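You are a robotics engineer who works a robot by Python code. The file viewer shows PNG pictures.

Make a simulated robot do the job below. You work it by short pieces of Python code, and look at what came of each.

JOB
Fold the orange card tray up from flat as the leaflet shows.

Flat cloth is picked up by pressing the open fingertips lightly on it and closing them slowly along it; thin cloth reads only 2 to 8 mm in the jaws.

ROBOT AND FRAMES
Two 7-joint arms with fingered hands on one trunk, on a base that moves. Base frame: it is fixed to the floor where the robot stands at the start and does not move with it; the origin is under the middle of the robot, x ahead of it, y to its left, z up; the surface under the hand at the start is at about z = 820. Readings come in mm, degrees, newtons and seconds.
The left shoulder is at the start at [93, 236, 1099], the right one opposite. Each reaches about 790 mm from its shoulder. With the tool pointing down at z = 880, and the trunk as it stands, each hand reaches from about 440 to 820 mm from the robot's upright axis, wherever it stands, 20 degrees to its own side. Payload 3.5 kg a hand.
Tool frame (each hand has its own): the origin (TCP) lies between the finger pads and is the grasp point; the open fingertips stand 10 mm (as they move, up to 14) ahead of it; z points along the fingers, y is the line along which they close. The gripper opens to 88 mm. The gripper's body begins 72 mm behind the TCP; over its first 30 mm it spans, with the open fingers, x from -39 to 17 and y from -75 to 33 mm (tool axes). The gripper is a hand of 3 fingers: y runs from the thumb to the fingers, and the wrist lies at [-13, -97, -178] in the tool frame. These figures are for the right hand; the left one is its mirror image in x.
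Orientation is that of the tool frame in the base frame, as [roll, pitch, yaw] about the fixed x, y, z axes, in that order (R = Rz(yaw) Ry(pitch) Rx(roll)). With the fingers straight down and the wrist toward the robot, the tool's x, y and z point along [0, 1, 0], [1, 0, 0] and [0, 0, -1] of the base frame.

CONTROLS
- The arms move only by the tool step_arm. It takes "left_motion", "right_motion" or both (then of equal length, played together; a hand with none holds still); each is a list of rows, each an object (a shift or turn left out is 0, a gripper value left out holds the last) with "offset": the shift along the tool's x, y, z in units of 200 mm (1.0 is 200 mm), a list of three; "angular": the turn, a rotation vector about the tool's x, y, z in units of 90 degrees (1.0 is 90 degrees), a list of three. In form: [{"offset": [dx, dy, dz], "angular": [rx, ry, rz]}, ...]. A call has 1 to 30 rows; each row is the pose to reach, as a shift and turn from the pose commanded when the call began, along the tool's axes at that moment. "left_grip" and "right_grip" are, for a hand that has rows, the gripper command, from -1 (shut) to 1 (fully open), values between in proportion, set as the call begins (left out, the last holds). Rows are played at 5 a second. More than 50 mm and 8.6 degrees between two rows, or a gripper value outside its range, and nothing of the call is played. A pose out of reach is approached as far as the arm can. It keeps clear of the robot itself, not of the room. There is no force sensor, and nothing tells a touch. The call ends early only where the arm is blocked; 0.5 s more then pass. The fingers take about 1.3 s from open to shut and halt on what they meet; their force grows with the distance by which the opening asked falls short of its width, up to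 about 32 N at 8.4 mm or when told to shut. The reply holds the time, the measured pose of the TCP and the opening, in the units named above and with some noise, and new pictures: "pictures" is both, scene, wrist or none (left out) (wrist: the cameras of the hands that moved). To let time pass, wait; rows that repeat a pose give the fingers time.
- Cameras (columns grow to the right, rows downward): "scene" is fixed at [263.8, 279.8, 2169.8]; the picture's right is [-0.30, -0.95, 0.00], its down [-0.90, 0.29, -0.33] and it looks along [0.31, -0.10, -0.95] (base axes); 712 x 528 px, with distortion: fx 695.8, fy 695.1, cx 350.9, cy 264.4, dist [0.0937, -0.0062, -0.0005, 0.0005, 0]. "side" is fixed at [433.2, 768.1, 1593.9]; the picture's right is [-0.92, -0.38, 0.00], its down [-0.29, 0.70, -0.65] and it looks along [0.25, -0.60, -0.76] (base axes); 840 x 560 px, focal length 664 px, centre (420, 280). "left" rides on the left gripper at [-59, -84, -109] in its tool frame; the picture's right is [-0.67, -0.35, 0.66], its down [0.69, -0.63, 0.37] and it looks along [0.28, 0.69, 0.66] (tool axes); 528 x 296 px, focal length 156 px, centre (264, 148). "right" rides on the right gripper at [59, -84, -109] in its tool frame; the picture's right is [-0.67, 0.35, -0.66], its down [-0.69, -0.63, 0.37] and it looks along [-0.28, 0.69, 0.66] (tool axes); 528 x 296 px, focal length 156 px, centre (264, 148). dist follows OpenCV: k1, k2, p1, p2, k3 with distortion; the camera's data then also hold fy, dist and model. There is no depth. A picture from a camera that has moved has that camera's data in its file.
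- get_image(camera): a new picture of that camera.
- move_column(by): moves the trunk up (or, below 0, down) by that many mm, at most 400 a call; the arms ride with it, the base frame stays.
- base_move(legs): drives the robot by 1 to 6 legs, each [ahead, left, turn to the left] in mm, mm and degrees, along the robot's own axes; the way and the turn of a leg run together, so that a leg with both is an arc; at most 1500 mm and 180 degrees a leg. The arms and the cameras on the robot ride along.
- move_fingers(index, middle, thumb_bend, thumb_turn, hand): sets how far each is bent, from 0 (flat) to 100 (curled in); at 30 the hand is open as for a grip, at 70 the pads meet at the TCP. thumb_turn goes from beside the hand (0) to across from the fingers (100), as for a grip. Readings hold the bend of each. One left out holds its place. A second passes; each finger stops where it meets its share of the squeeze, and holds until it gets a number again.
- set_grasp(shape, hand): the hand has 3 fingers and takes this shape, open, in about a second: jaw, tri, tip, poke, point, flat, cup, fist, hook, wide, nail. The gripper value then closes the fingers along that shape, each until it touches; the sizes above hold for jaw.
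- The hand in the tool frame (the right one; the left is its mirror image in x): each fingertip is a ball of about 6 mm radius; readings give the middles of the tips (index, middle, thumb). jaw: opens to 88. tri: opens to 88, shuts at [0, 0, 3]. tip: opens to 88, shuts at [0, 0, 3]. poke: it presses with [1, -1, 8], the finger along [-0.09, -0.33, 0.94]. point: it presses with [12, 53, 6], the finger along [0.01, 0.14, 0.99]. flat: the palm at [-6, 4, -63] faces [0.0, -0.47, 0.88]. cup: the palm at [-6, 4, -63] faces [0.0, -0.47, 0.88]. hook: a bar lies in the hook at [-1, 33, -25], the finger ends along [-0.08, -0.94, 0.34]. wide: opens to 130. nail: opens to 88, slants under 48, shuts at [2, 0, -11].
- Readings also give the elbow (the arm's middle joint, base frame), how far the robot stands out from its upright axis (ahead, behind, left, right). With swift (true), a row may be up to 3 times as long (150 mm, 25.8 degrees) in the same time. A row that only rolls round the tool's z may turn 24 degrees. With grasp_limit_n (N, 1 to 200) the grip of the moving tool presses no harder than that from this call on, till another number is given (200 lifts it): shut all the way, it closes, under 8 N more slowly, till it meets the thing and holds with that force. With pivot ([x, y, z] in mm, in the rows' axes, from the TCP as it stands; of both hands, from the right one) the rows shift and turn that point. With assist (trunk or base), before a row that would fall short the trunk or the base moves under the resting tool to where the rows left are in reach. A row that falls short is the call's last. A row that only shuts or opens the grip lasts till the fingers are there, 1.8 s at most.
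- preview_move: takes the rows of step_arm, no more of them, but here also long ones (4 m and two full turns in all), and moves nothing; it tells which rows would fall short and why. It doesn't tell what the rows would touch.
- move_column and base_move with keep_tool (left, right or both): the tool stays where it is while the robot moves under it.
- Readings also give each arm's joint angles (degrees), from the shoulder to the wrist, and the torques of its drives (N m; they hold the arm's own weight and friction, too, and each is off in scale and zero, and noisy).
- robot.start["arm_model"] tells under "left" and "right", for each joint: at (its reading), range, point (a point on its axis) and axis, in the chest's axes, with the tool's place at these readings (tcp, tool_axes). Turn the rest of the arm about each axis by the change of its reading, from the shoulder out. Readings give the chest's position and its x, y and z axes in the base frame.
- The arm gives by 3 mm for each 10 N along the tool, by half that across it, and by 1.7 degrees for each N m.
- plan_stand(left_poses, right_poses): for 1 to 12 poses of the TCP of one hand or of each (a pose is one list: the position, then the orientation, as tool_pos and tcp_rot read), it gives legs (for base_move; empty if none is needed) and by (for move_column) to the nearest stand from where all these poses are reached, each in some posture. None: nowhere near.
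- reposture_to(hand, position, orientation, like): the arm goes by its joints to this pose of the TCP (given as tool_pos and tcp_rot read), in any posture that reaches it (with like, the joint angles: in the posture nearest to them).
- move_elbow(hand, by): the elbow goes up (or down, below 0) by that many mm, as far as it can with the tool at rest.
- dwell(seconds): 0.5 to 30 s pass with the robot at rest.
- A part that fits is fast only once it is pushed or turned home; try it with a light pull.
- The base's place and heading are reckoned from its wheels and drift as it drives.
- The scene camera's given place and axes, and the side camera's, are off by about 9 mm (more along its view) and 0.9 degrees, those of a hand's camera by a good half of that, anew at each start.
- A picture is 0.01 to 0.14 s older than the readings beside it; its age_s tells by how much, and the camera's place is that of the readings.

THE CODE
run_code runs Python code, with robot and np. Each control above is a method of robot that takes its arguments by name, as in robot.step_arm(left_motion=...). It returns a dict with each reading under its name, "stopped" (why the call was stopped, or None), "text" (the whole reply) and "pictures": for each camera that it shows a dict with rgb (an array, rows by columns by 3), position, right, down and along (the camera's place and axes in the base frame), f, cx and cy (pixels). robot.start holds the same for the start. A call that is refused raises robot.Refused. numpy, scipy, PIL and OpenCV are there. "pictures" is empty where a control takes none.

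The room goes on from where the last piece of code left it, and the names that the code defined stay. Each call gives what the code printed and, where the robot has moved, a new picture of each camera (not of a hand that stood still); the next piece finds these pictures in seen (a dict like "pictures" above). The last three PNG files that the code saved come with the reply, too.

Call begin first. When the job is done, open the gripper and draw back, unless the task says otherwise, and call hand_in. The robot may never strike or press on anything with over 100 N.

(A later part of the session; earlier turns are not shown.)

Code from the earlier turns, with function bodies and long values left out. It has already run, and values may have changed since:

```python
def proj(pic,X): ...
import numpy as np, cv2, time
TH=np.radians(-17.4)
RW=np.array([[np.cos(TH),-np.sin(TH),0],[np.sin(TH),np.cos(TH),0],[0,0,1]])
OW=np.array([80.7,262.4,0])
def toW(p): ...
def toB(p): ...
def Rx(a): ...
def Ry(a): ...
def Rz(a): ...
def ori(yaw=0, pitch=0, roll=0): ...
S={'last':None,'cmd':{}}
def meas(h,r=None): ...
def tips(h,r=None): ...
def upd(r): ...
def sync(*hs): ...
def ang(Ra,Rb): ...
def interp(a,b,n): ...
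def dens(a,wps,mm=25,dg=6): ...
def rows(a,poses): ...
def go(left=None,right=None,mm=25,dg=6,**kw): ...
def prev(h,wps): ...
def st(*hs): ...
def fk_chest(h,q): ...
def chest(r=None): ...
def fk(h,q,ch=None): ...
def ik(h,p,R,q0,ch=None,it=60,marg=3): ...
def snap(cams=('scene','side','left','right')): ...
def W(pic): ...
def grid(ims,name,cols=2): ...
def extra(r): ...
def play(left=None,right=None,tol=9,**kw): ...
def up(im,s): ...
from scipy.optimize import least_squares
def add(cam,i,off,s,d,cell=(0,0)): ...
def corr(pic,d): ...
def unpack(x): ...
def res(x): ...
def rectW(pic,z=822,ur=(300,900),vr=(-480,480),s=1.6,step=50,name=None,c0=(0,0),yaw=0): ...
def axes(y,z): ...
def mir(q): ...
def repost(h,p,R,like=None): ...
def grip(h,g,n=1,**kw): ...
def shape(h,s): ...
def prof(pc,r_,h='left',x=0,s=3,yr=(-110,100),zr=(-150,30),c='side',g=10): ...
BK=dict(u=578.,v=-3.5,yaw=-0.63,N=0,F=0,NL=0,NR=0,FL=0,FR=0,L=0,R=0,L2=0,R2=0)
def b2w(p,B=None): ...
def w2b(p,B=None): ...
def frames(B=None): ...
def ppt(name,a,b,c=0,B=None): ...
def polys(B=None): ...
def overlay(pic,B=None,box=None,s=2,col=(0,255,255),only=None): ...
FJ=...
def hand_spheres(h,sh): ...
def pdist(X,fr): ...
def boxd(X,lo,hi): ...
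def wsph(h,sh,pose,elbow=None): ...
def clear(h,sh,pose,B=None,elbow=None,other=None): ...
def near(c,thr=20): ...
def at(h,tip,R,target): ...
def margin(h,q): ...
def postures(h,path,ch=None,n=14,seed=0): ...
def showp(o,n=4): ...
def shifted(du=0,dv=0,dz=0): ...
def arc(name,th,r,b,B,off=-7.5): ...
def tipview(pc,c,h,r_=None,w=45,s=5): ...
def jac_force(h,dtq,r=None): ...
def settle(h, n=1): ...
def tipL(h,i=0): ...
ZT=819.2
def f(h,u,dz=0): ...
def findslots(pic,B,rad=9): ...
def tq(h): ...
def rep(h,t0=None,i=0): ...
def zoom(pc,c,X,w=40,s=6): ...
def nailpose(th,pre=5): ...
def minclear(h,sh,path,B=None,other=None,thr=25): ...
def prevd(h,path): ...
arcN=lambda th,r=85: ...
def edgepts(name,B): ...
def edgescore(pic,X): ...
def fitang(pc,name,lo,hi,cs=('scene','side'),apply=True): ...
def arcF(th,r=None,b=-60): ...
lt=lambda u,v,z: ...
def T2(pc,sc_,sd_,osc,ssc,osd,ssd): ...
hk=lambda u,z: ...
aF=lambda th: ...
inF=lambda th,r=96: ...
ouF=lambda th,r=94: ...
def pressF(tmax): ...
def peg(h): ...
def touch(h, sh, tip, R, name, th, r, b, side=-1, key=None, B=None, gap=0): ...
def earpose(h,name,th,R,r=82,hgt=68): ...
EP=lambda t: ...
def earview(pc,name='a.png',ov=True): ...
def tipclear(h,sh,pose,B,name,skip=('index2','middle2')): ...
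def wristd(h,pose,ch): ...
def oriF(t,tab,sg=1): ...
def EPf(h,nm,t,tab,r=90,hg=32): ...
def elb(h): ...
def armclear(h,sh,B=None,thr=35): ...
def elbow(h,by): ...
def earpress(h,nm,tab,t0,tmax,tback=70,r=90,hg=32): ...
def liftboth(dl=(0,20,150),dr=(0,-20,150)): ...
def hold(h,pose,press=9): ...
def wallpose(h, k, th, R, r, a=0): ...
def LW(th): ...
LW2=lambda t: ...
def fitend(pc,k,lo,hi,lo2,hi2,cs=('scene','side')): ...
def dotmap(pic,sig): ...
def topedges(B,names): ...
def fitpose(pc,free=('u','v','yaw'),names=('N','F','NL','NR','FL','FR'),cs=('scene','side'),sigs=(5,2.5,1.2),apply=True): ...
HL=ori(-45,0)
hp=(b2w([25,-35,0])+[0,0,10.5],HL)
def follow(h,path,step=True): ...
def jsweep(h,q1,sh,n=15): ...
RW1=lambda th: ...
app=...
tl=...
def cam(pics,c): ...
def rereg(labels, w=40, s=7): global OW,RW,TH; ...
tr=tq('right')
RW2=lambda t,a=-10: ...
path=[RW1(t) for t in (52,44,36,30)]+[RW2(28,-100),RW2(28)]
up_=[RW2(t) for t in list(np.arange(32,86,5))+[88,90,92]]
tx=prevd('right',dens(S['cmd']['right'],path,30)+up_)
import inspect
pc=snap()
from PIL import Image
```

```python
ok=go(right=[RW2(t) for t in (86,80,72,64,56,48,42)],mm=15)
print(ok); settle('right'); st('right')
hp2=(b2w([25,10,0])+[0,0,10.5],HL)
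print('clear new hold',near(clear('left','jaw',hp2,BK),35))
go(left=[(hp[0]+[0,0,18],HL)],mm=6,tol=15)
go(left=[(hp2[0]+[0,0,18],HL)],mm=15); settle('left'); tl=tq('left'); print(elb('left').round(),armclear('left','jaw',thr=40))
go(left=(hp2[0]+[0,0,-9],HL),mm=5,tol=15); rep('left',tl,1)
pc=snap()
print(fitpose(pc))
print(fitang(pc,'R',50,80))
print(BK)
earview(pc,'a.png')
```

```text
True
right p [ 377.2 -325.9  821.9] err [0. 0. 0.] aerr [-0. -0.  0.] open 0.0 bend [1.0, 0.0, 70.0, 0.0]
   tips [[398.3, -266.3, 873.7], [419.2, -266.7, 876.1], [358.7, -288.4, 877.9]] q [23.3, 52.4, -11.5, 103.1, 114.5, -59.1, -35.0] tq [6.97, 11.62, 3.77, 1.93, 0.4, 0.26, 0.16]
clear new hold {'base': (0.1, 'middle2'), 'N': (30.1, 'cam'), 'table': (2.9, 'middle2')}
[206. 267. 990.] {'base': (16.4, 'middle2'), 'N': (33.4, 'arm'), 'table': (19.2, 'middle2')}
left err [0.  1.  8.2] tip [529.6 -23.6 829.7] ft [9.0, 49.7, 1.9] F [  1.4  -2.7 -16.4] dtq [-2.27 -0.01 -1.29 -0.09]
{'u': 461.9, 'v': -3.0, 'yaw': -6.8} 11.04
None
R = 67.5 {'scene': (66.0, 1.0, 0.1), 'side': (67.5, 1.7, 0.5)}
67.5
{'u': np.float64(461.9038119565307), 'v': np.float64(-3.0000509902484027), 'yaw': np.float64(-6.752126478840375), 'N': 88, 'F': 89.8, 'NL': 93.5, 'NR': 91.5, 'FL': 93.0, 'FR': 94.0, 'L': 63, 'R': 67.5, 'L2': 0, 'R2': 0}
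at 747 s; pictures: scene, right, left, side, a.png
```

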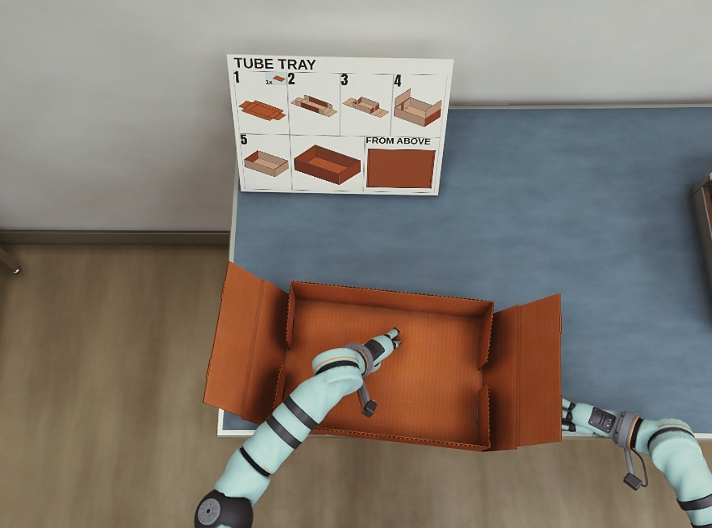

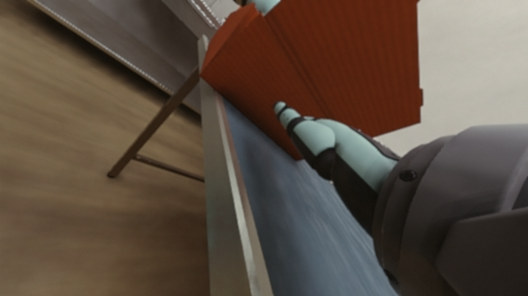

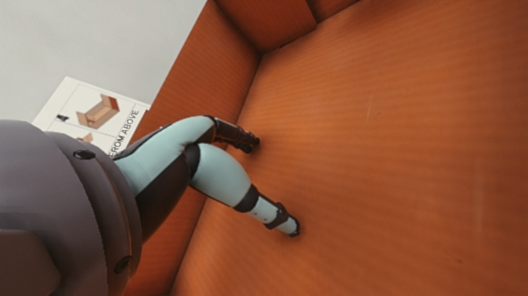

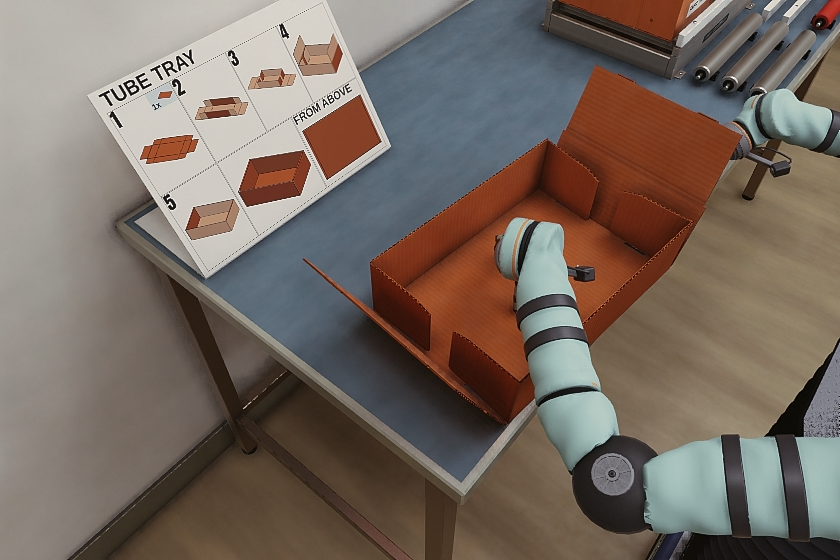

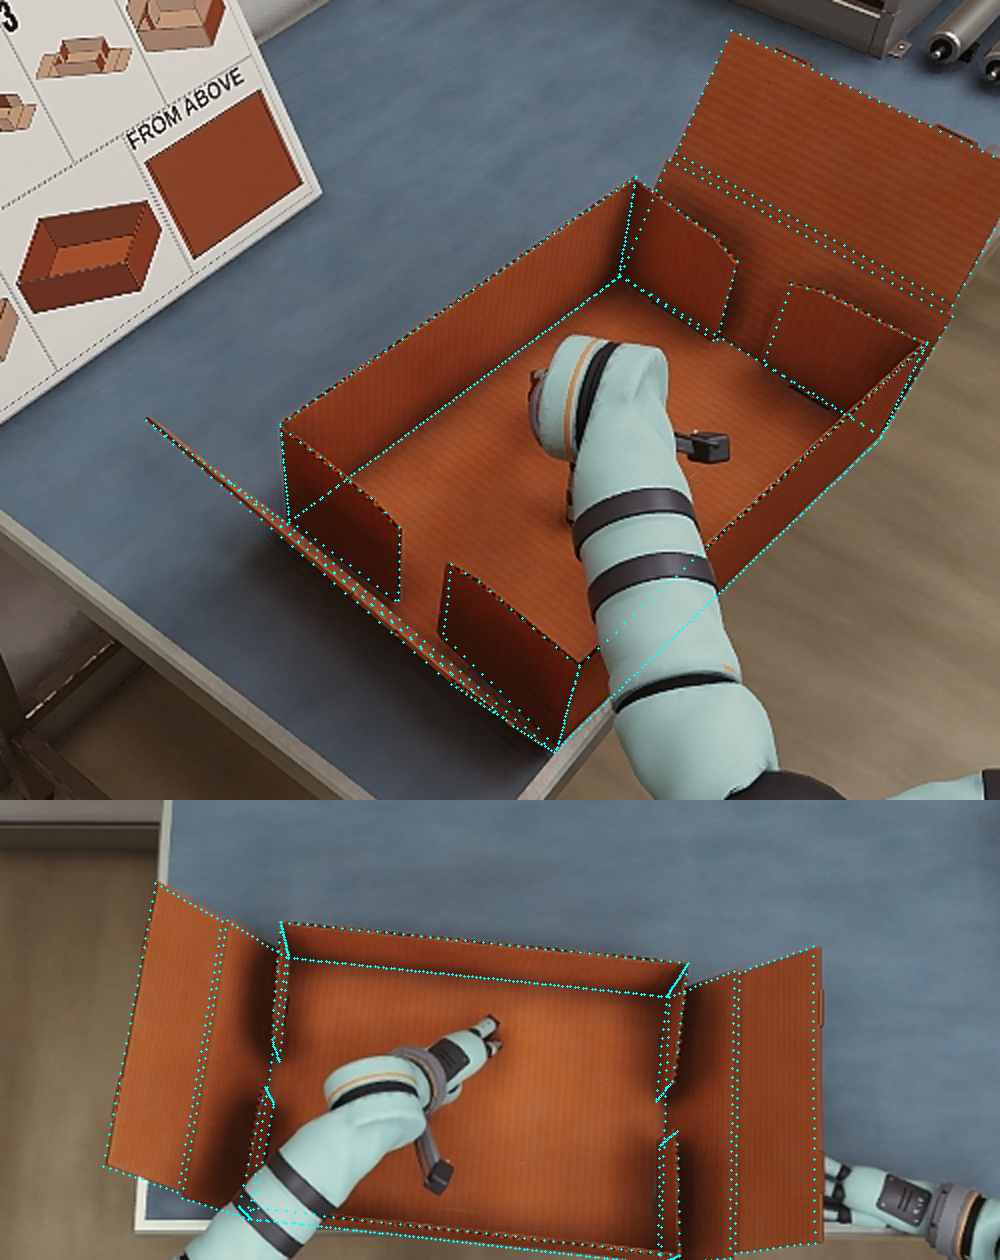

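```python
def xz(k,p,B=None):
    q=w2b(p,B); sg=1 if k=='L' else -1
    return np.array([193.5-sg*q[1], p[2]-ZT])
for L2 in (0,45,90,135,180):
    B=dict(BK,R=90,R2=L2)
    print(L2,'hinge',xz('R',ppt('R2',0,0,0,B)).round(1),'r70',xz('R',ppt('R2',70,0,0,B)).round(1),'off',xz('R',ppt('R2',70,0,-7.5,B)).round(1),'tip',xz('R',ppt('R2',105,0,0,B)).round(1))
print(xz('R',ppt('R',0,0,0,dict(BK,R=90))), xz('R',ppt('R',109,0,0,dict(BK,R=90))), b2w([0,0,0]))
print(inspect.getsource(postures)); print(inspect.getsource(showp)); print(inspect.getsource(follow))
```

```text
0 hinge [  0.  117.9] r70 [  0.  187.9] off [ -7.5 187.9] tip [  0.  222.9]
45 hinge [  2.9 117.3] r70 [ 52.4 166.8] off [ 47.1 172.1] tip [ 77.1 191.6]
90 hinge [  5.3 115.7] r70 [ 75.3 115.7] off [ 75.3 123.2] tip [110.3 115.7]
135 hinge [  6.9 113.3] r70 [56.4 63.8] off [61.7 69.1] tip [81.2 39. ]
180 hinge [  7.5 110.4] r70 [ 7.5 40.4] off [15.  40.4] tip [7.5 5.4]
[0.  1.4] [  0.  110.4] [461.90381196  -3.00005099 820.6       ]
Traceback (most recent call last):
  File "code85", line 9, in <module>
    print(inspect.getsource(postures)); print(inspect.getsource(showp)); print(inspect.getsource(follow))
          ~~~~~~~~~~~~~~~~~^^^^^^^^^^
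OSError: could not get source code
at 747 s; pictures: none, as the robot has not moved
```

```python
def jawshape(gap):
    t=np.clip(gap/88,0,1)
    return (np.array(FJ['shut'],float)*(1-t)+np.array(FJ['jaw'],float)*t).tolist()
def rollkey(h,k,phi,th=90,a=0,dr=0,dyaw=0,pitch=None,gap=None):
    B=dict(BK,**{k:th,k+'2':phi})
    r=71-14*phi/180+dr
    F=ppt(k+'2',r,a,-7.5,B)
    if pitch is None:
        pitch=np.interp(phi,[0,45,70,90,112,135,160,180],[45,40,36,25,12,2,0,0])+(90-th)*0.25
    if gap is None:
        gap=min(88,(xz(k,F)[0]+7.5)/np.cos(np.radians(pitch))-12) if phi>60 else 88
    R=ori(BK['yaw']+(90 if k=='R' else -90)+dyaw,pitch)
    xo=-2 if h=='right' else 2
    p=F-R@np.array([xo,gap/2+6,2.5])
    return (p,R),gap,B
PH=[0,15,30,45,60,70,80,90,100,112,124,135,148,160,170,180]
path=[rollkey('right','R',0,th)[0] for th in (60,70,80)]+[rollkey('right','R',f)[0] for f in PH]
for th,f in [(60,0),(67,0),(80,0)]+[(90,f) for f in PH]:
    ps,g,B=rollkey('right','R',f,th)
    FJ['tmp']=jawshape(g)
    T=ps[0]+ps[1]@np.array([0,-g/2-6,2])
    print(th,f,'gap %.1f'%g,ps[0].round(),'T',xz('R',T).round(),near(clear('right','tmp',ps,B),14))
o=postures('right',path); showp(o)
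```

```text
60 0 gap 88.0 [ 422. -327.  941.] T [-162.   81.] {'R2': (-0.1, 'middle2')}
67 0 gap 88.0 [ 424. -308.  953.] T [-144.   94.] {'R2': (-0.1, 'middle2')}
80 0 gap 88.0 [ 428. -270.  969.] T [-108.  111.] {'R2': (-0.2, 'middle2')}
90 0 gap 88.0 [ 432. -239.  975.] T [-79. 119.] {'R2': (-0.3, 'middle2')}
90 15 gap 88.0 [ 434. -221.  974.] T [-61. 119.] {'R2': (-0.3, 'middle2')}
90 30 gap 88.0 [ 436. -204.  969.] T [-45. 115.] {'R2': (-0.4, 'middle2')}
90 45 gap 88.0 [ 438. -190.  959.] T [-32. 106.] {'R2': (-0.4, 'middle2')}
90 60 gap 88.0 [ 439. -179.  947.] T [-22.  96.] {'R2': (-0.4, 'middle2')}
90 70 gap 75.6 [ 440. -169.  942.] T [-8. 95.] {'R': (0.9, 'thumb2'), 'R2': (-0.4, 'middle2')}
90 80 gap 74.8 [ 441. -166.  934.] T [-8. 91.] {'R': (0.8, 'thumb2'), 'R2': (-0.4, 'middle2')}
90 90 gap 72.7 [ 441. -165.  927.] T [-8. 88.] {'R': (0.7, 'thumb2'), 'R2': (-0.4, 'middle2')}
90 100 gap 69.3 [ 441. -165.  920.] T [-8. 86.] {'R': (0.7, 'thumb2'), 'R2': (-0.3, 'middle2')}
90 112 gap 63.9 [ 441. -166.  912.] T [-8. 83.] {'R': (0.6, 'thumb2'), 'R2': (-0.3, 'middle2')}
90 124 gap 57.7 [ 440. -168.  903.] T [-8. 78.] {'R': (0.5, 'thumb2'), 'R2': (-0.3, 'middle2')}
90 135 gap 50.6 [ 440. -171.  896.] T [-8. 74.] {'R': (-2.0, 'thumb0'), 'R2': (-0.3, 'index2')}
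90 148 gap 40.6 [ 439. -176.  887.] T [-8. 66.] {'R': (-2.5, 'thumb0'), 'R2': (-0.3, 'index2')}
90 160 gap 30.0 [ 439. -182.  881.] T [-7. 60.] {'R': (-0.5, 'thumb0'), 'R2': (-0.3, 'index2')}
90 170 gap 20.4 [ 438. -186.  877.] T [-8. 56.] {'FR': (13.3, 'middle2'), 'R': (0.9, 'thumb2'), 'R2': (-0.4, 'index1')}
90 180 gap 10.5 [ 438. -191.  875.] T [-8. 54.] {'NR': (8.2, 'index1'), 'FR': (7.9, 'middle2'), 'R': (1.0, 'thumb2'), 'R2': (-2.6, 'index1')}
  k 2 marg 54 q0 [54, 65, -44, 75, -34, 78, 61] q1 [97, 52, -90, 82, -68, 54, 117] elb [132, -584, 1012] [235, -478, 1126]
  k 1 marg 43 q0 [62, 70, -61, 75, -20, 77, 52] q1 [106, 51, -104, 82, -52, 47, 111] elb [140, -588, 1047] [237, -464, 1159]
  k 4 marg 21 q0 [47, 21, 27, 74, 143, -127, -20] q1 [59, 16, -7, 80, 101, -125, -3] elb [154, -437, 880] [202, -380, 918]
  k 8 marg 18 q0 [44, 29, 15, 74, 146, -113, -30] q1 [66, 36, -34, 81, 112, -96, -11] elb [141, -474, 887] [217, -455, 977]
  k 0 marg 14 q0 [43, 35, 8, 74, 150, -105, -36] q1 [78, 47, -58, 81, 122, -75, -19] elb [135, -497, 897] [227, -483, 1042]
at 747 s; pictures: none, as the robot has not moved
```

```python
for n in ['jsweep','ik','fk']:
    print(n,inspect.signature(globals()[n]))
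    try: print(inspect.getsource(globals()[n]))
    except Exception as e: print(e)
p,R=S['cmd']['right']
pth=[(p+[-10,-70,15],R),(p+[-50,-110,120],R),(p+[-70,-110,200],R)]
print(minclear('right','flat',dens((p,R),pth),BK))
print(prevd('right',pth))
```

```text
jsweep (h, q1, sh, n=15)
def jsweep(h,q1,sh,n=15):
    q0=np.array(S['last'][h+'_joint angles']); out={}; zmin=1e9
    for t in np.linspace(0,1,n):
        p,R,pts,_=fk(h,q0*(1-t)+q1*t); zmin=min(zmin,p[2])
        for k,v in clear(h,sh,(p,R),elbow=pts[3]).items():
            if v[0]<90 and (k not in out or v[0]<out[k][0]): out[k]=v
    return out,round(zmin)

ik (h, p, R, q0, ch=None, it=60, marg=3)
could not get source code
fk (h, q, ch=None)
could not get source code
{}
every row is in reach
at 747 s; pictures: scene, side
```

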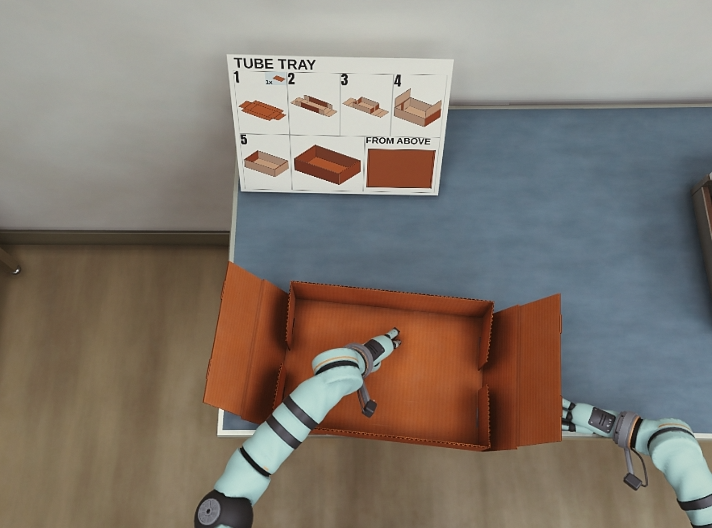

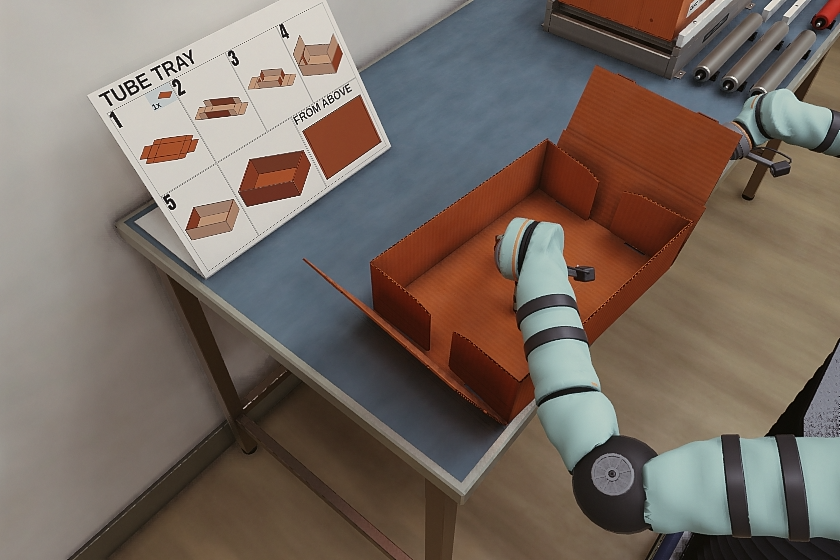

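```python
print(go(right=pth)); settle('right'); shape('right','jaw'); st('right')
Rs=rollkey('right','R',0,60)[0][1]
ps=np.array([340,-450,1030.])
res=ik('right',ps,Rs,np.array([54,65,-44,75,-34,78,61.]))
print(res)
q1=np.array(res[0] if isinstance(res,tuple) else res)
print(jsweep('right',q1,'jaw'))
q0=np.array(S['last']['right_joint angles'])
for t in np.linspace(0,1,9):
    p,R,pts,_=fk('right',q0*(1-t)+q1*t); print(p.round(),pts[3].round(),pts[-1].round())
```

```text
True
right p [ 306.4 -436.2 1020.6] err [-0.1  0.2  0.1] aerr [-0.  -0.   0.2] open 82.1 bend [28.0, 26.0, 33.0, 86.0]
   tips [[323.5, -392.1, 1043.6], [338.9, -395.1, 1043.7], [281.1, -462.8, 998.2]] q [5.7, 78.8, 24.3, 110.8, 149.4, -73.8, -25.6] tq [4.73, 16.21, 4.41, -0.46, 0.32, 0.31, 0.12]
(array([ 40.49212492,  89.37569363, -33.85816414,  81.45279901,
       -26.30033467,  95.7033442 ,  54.56312048]), np.float64(0.30740619801993474), array([[ -61.40414433, -283.39337956, 1089.40542   ],
       [ -47.61697881, -349.34529317, 1091.17166885],
       [ -28.70395918, -437.59093429, 1092.69376815],
       [  43.36199476, -637.82619205, 1092.8806127 ],
       [ 135.89000859, -661.30806734, 1083.42770265],
       [ 328.71648567, -650.07981137, 1061.3012779 ],
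       [ 335.2451361 , -595.39105722, 1060.87139581]]))
({'box': (85.5, 'palm')}, 1020)
[ 303. -436. 1022.] [ -29. -647. 1038.] [ 258. -545. 1113.]
[ 380. -470. 1021.] [ -16. -647. 1042.] [ 293. -558. 1104.]
[ 441. -509. 1039.] [  -4. -646. 1048.] [ 321. -573. 1100.]
[ 478. -536. 1075.] [   7. -644. 1054.] [ 340. -584. 1102.]
[ 490. -536. 1113.] [  17. -643. 1061.] [ 351. -589. 1105.]
[ 477. -508. 1134.] [  25. -642. 1068.] [ 355. -587. 1103.]
[ 444. -471. 1123.] [  33. -640. 1076.] [ 352. -584. 1094.]
[ 396. -446. 1081.] [  39. -639. 1084.] [ 346. -586. 1079.]
[ 340. -450. 1030.] [  43. -638. 1093.] [ 335. -595. 1061.]
at 754 s; pictures: scene, right, left, side
```

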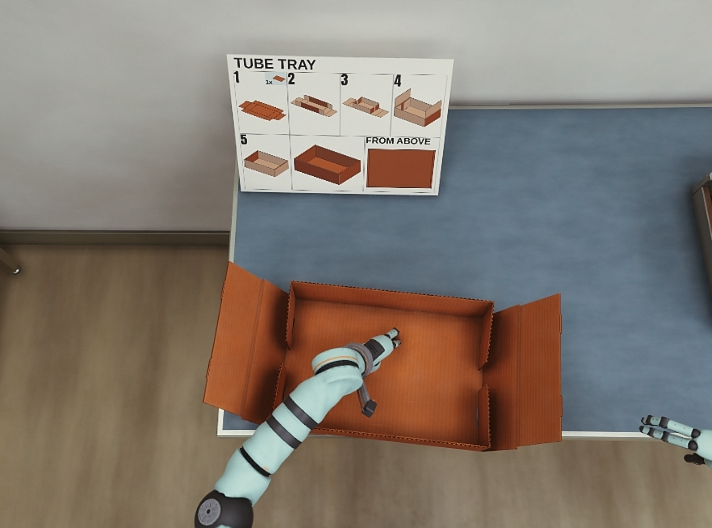

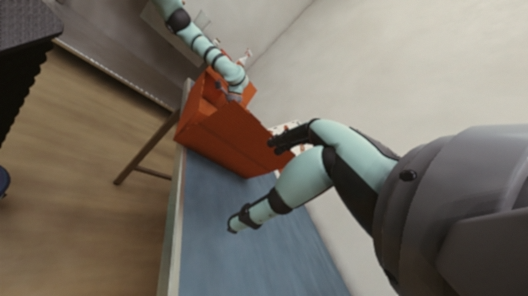

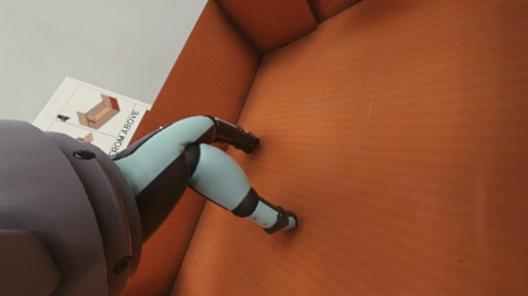

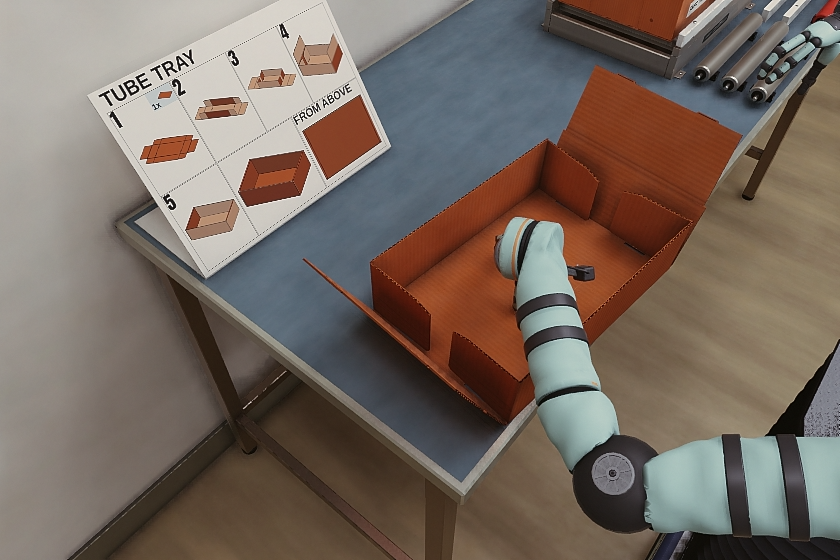

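```python
ps=np.array([320,-420,1060.])
q1=ik('right',ps,Rs,np.array([54,65,-44,75,-34,78,61.]))[0]
print(q1.round(),jsweep('right',q1,'jaw'))
repost('right',ps,Rs,like=q1); settle('right'); st('right','left')
p0=rollkey('right','R',0,56)[0]
pre=(p0[0]+[0,-30,10],p0[1])
print(minclear('right','jaw',dens(S['cmd']['right'],[pre,p0]),BK))
print(prevd('right',[pre,p0]+path))
print(go(right=[pre,p0],right_grip=1)); settle('right'); st('right'); print(elb('right').round()); tr=tq('right')
```

```text
[ 36.  95. -29.  92. -18.  87.  58.] ({}, 1020)
right p [ 321.2 -421.4 1059.7] err [ 0.1 -0.2 -0.1] aerr [-0.  0.  0.] open 87.5 bend [30.0, 30.0, 30.0, 97.0]
   tips [[320.3, -389.4, 1099.2], [334.1, -389.7, 1097.4], [318.0, -451.0, 1019.6]] q [35.8, 96.7, -29.6, 93.1, -16.6, 87.0, 56.9] tq [6.16, 17.63, 4.27, -0.84, 0.55, 0.23, 0.15]
left p [487.5   3.5 830.5] err [-0.5 -0.7  8.4] aerr [-0.6 -1.1 -0.1] open 77.8 bend [30.0, 30.0, 38.0, 97.0]
   tips [[518.9, -35.6, 829.1], [529.3, -25.5, 828.9], [454.5, 35.7, 828.0]] q [63.8, 42.4, -43.2, 84.4, 83.9, -71.1, 18.8] tq [6.0, 2.17, -1.17, 0.23, 0.34, -1.14, -0.05]
{}
every row is in reach
True
right p [ 420.5 -335.7  933.1] err [ 0.1 -0.  -0.1] aerr [ 0.  0. -0.] open 87.5 bend [30.0, 30.0, 30.0, 97.0]
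   tips [[419.8, -304.0, 972.8], [433.5, -304.2, 971.0], [417.3, -364.9, 892.8]] q [51.8, 65.3, -42.7, 73.9, -34.5, 80.8, 58.9] tq [9.31, 14.23, 4.2, 0.67, 0.51, 0.21, 0.15]
[ 129. -587. 1009.]
at 767 s; pictures: scene, right, side
```

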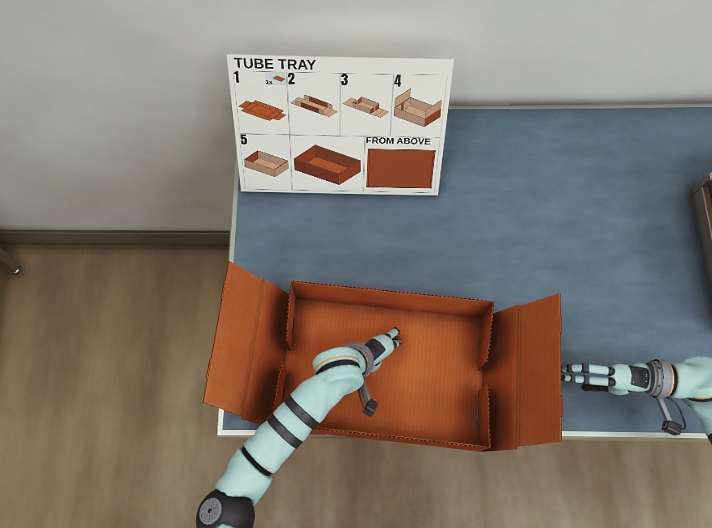

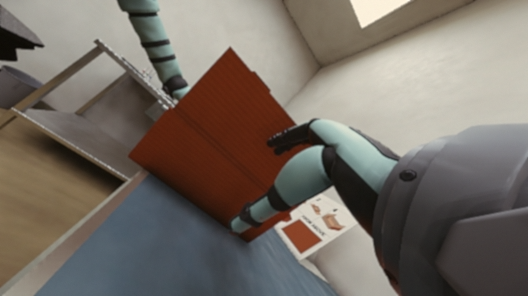

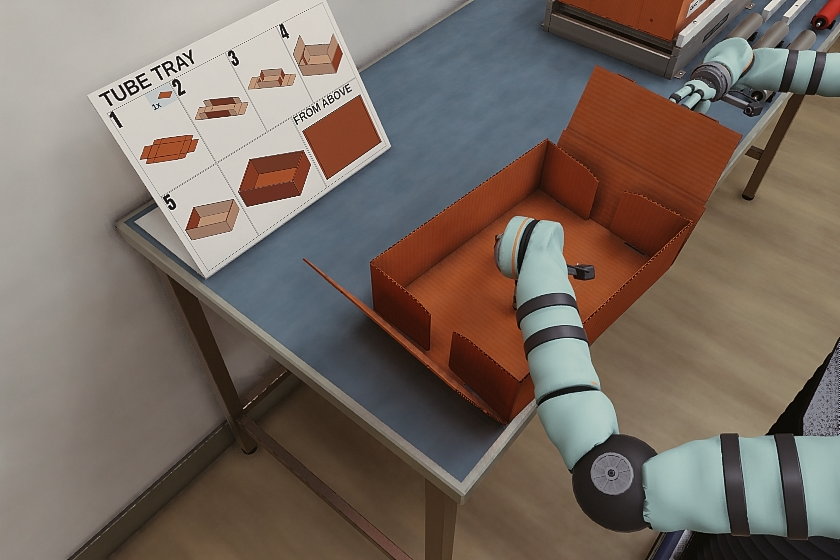

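```python
for th in (66,76,84,90):
    ok=go(right=rollkey('right','R',0,th)[0],mm=8,dg=3); print(th,ok,end=' '); rep('right',tr,1)
for f in (10,20,30):
    ok=go(right=rollkey('right','R',f)[0],mm=6,dg=3); print(f,ok,end=' '); rep('right',tr,1)
rep('left',tl,1)
BK['R']=90; BK['R2']=30
pc=snap(); fitpose(pc,apply=False); fitang(pc,'R2',10,50,apply=False); earview(pc,'a.png')
```

```text
66 True right err [0.7 0.6 0.7] tip [ 437.4 -277.5  989.2] ft [-9.2, 50.0, 3.4] F [ 4.7  4.6 -0.7] dtq [-0.46  0.02 -0.04 -0.05]
76 True right err [-0.7  0.1  0.7] tip [ 439.4 -247.7 1001. ] ft [-9.2, 50.0, 3.4] F [ 7.   7.9 -1.2] dtq [-0.56 -0.09 -0.12 -0.06]
84 True right err [-1.1 -0.5  1.8] tip [ 442.1 -222.9 1007.7] ft [-9.2, 50.0, 3.4] F [ 5.7  6.8 -0.3] dtq [-0.33 -0.02 -0.22 -0.03]
90 True right err [-0.2  0.5  0.1] tip [ 444.4 -203.8 1007.7] ft [-8.6, 48.9, 2.7] F [ 5.   8.  -0.3] dtq [ 0.15 -0.04 -0.15  0.01]
10 True right err [-0.8  0.2 -0.2] tip [ 445.7 -190.3 1007.2] ft [-8.6, 49.9, 2.8] F [ 8.  11.4 -1.3] dtq [-0.49 -0.04 -0.11 -0.11]
20 True right err [-0.4 -1.5 -0.1] tip [ 447.5 -179.7 1004.8] ft [-8.6, 49.9, 2.8] F [ 8.8 12.9 -1.6] dtq [-0.38 -0.18 -0.28 -0.04]
30 True right err [-2.1 -0.6  1.5] tip [ 449.3 -166.8 1001.7] ft [-10.6, 50.5, 3.2] F [ 7.6 14.  -2.9] dtq [ 0.23 -0.22 -0.3  -0.09]
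left err [ 0.6 -0.9  9.7] tip [530.4 -25.7 830.3] ft [9.0, 50.0, 2.7] F [ -3.8  -0.4 -15.6] dtq [-1.76  0.18 -1.52 -0.08]
{'u': 462.0, 'v': -3.3, 'yaw': -6.7} 9.9
R2 = 30.0 {'scene': (30.0, 2.0, 0.6), 'side': (30.0, 6.2, 0.4)}
at 782 s; pictures: scene, right, side, a.png
```

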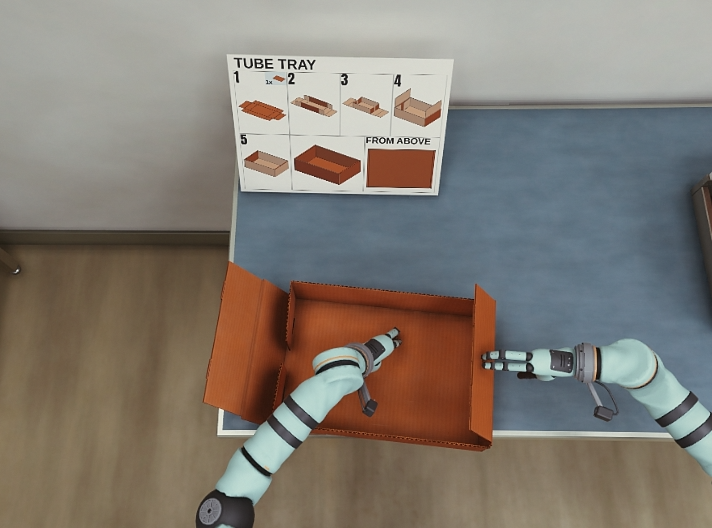

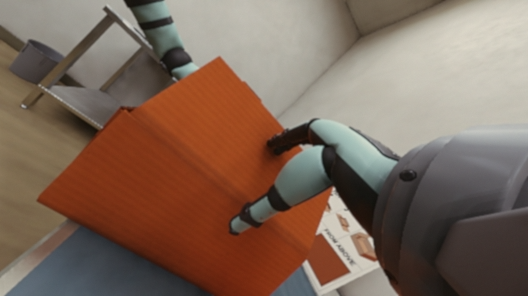

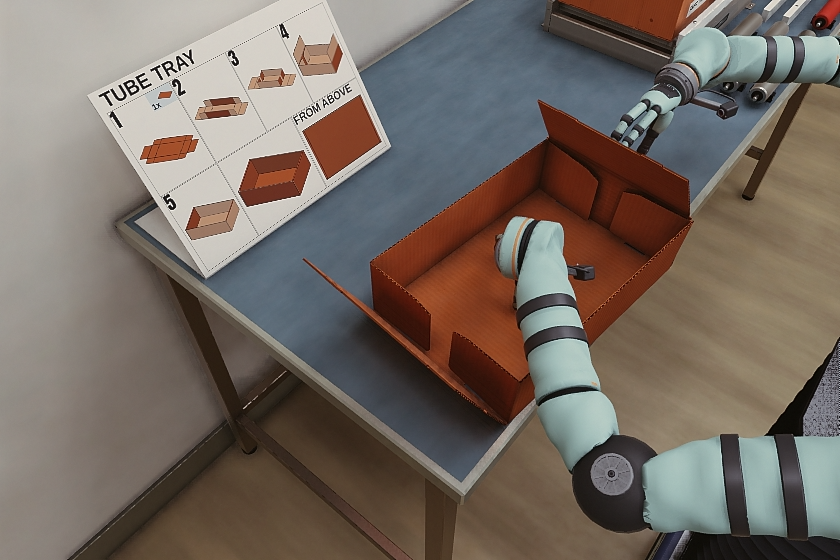

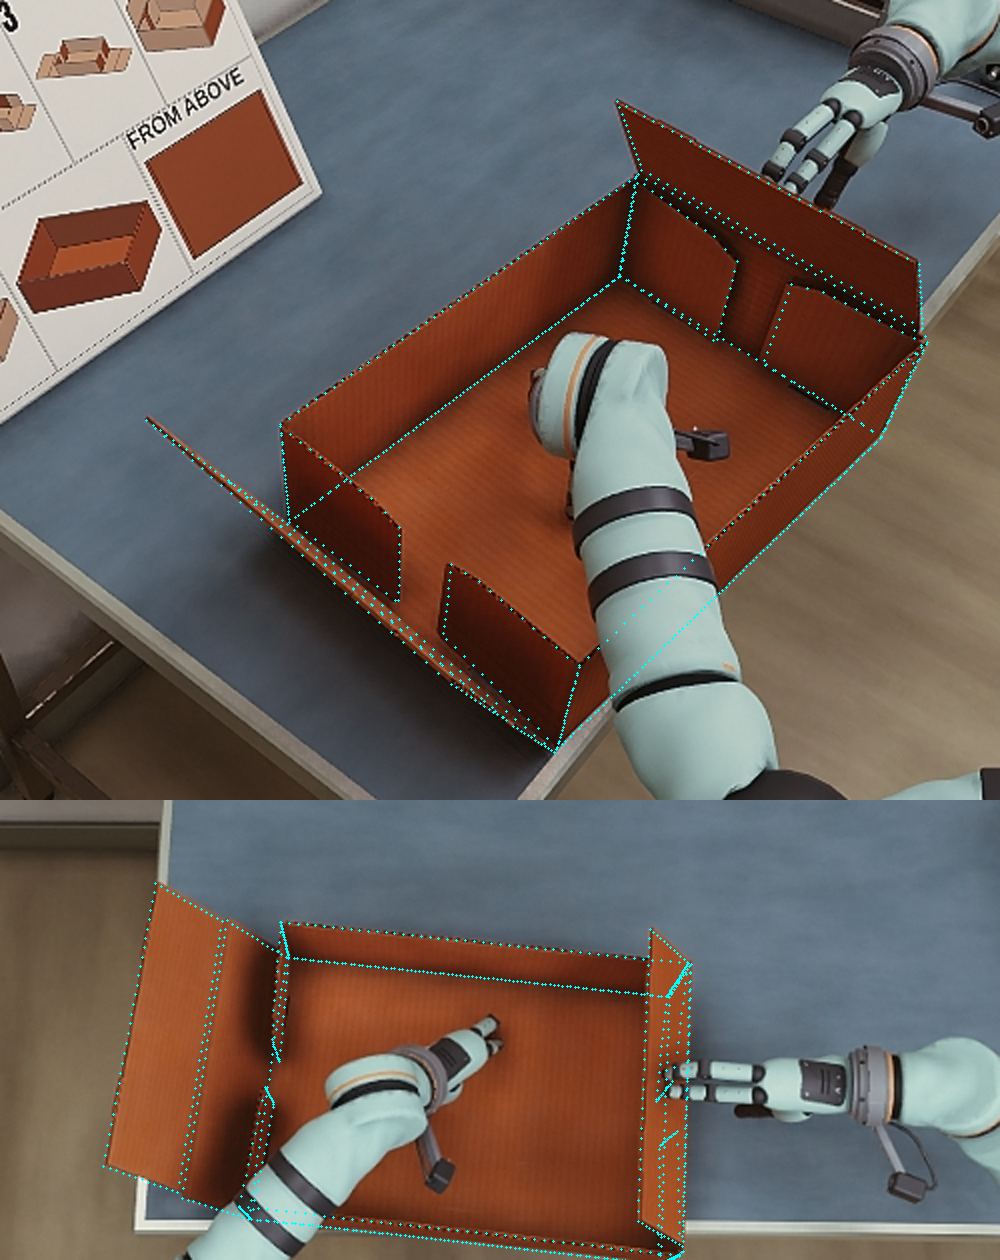

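```python
def rollkey(h,k,phi,th=90,a=0,dr=0,dyaw=0,pitch=None,gap=None):
    B=dict(BK,**{k:th,k+'2':phi})
    r=71-14*phi/180+dr
    F=ppt(k+'2',r,a,-7.5,B)
    if pitch is None:
        pitch=np.interp(phi,[0,45,70,90,112,135,160,180],[45,40,36,25,14,6,2,0])+(90-th)*0.25
    if gap is None:
        gap=min(88,(xz(k,F)[0]+7.5)/np.cos(np.radians(pitch))-12) if phi>60 else 88
    R=ori(BK['yaw']+(90 if k=='R' else -90)+dyaw,pitch)
    xo=-2 if h=='right' else 2
    p=F-R@np.array([xo,gap/2+6,2.5])
    return (p,R),gap,B
def rollstep(h,k,phi,gap=None,t0=None,**kw):
    ps,g,B=rollkey(h,k,phi,gap=gap,**kw)
    ok=go(**{h:ps,h+'_grip':float(g/44-1)},mm=8,dg=4)
    settle(h)
    tp=tips(h); r=S['last']
    err=meas(h)[0]-S['cmd'][h][0]
    print(phi,ok,'gap %.1f'%g,'open',r[h+'_opening'] if h+'_opening' in r else '', 'err',err.round(1),'tips',[xz(k,np.array(t)).round(1).tolist() for t in tp],'dtq',(tq(h)-t0).round(2)[3:] if t0 is not None else '')
    return ok
print([k for k in S['last'].keys()])
for f,g in [(40,88),(50,88),(57,84),(64,80),(72,76),(80,76)]:
    if not rollstep('right','R',f,g,tr): break
BK['R2']=80
pc=snap(); fitpose(pc,apply=False); fitang(pc,'R2',60,100,apply=False); earview(pc,'a.png',ov=False)
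```

```text
['stopped', 'text', 'time_s', 'left_tool_pos', 'left_tcp_rot', 'left_opening', 'left_shape', 'left_bend', 'left_fingertips', 'left_joint angles', 'left_joint torques', 'left_elbow', 'right_tool_pos', 'right_tcp_rot', 'right_opening', 'right_shape', 'right_bend', 'right_fingertips', 'right_joint angles', 'right_joint torques', 'right_elbow', "right joints allow a turn about the tool's z of", 'trunk travel left (down, up)', 'robot x, y, heading', 'stands out', 'chest position', 'chest axes', 'pictures']
40 True gap 88.0 open 88.0 err [ 0.2 -0.2  0. ] tips [[39.7, 176.4], [40.5, 174.5], [-36.4, 110.8]] dtq [-0.06 -0.3  -0.13 -0.03]
50 True gap 88.0 open 87.8 err [ 0.1 -0.2 -0.1] tips [[47.3, 167.8], [48.3, 164.8], [-30.9, 104.7]] dtq [-0.21 -0.38 -0.26 -0.01]
57 True gap 84.0 open 81.2 err [ 0.   0.1 -0.2] tips [[54.2, 159.0], [55.6, 159.5], [-21.0, 101.0]] dtq [-0.26 -0.15 -0.2  -0.05]
64 True gap 80.0 open 77.5 err [ 0.1  0.  -0.1] tips [[61.7, 150.1], [60.9, 150.4], [-14.0, 95.2]] dtq [-0.27 -0.37 -0.16 -0.05]
72 True gap 76.0 open 73.7 err [ 0.1 -0.  -0.1] tips [[63.7, 144.6], [63.8, 143.1], [-10.6, 94.0]] dtq [-0.59 -0.31 -0.3  -0.03]
80 True gap 76.0 open 72.9 err [ 0.   0.  -0.1] tips [[69.3, 135.1], [69.3, 133.6], [-8.6, 90.2]] dtq [-0.61 -0.26 -0.16 -0.08]
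{'u': 462.0, 'v': -3.6, 'yaw': -6.7} 9.45
R2 = 80.5 {'scene': (83.0, 4.8, 1.0), 'side': (80.5, 6.8, 0.7)}
at 809 s; pictures: scene, right, side, a.png
```

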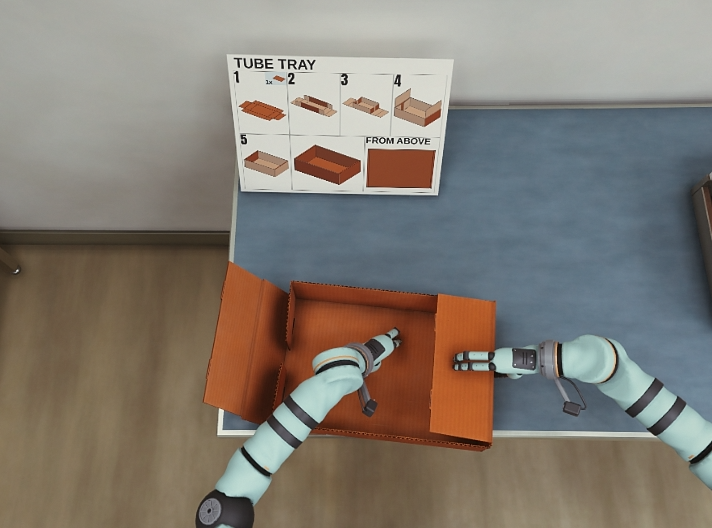

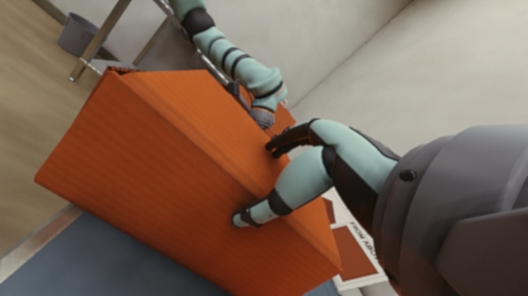

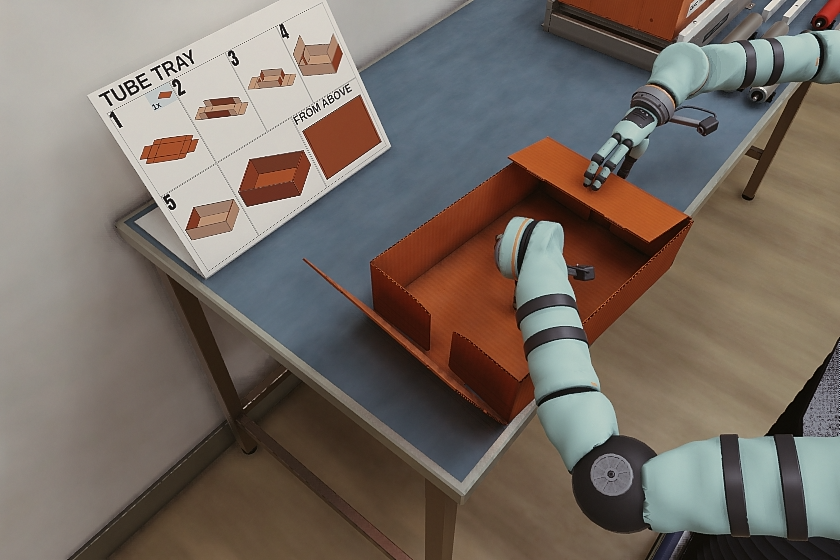

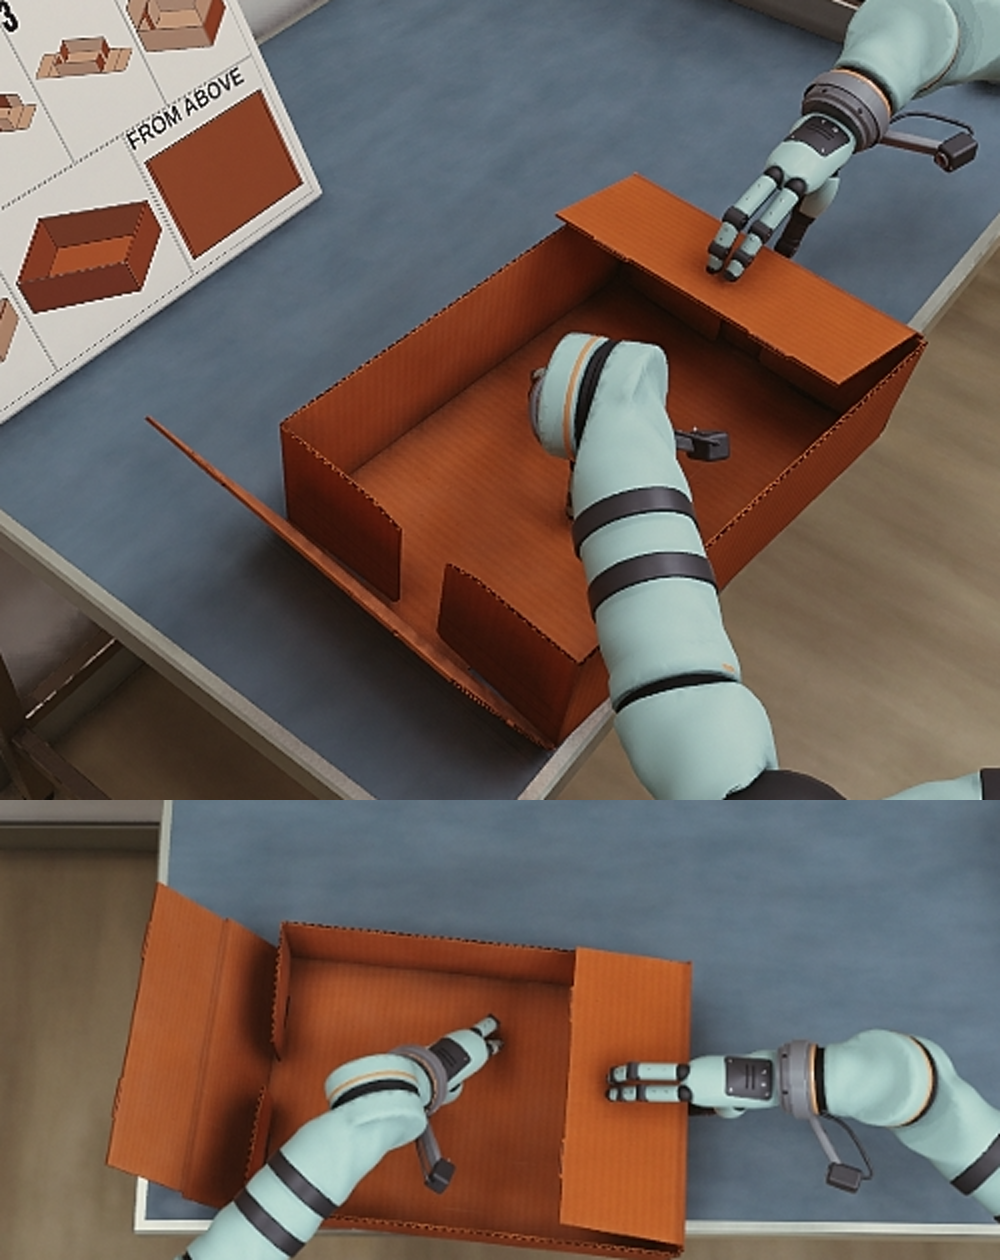

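```python
for f,g in [(87,76),(93,72),(100,72),(106,68),(112,64.5)]:
    if not rollstep('right','R',f,g,tr): break
BK['R2']=112
pc=snap(); fitpose(pc,apply=False); fitang(pc,'R2',85,130,apply=False); earview(pc,'a.png',ov=False)
```

```text
87 True gap 76.0 open 73.4 err [-0.1 -0.1 -0. ] tips [[69.9, 125.4], [69.6, 125.5], [-10.9, 87.1]] dtq [-1.49 -0.4  -0.19 -0.04]
93 True gap 72.0 open 72.5 err [-0.1 -0.1  0. ] tips [[71.5, 119.5], [71.8, 119.3], [-7.1, 84.5]] dtq [-1.05 -0.39 -0.29 -0.02]
100 True gap 72.0 open 72.2 err [-0.  -0.1  0.1] tips [[68.5, 111.1], [68.7, 109.9], [-12.2, 81.5]] dtq [-1.32 -0.41 -0.25 -0.02]
106 True gap 68.0 open 66.9 err [-0.2 -0.  -0.1] tips [[65.6, 102.9], [67.4, 104.4], [-8.1, 81.0]] dtq [-1.6  -0.34 -0.35 -0.07]
112 True gap 64.5 open 64.6 err [-0.   0.1  0.1] tips [[67.0, 99.4], [68.1, 99.7], [-5.3, 80.0]] dtq [-1.56 -0.34 -0.33 -0.06]
{'u': 462.2, 'v': -3.6, 'yaw': -6.8} 10.0
R2 = 117.0 {'scene': (96.0, 1.5, 0.9), 'side': (117.0, 6.9, 1.1)}
at 831 s; pictures: scene, right, side, a.png
```

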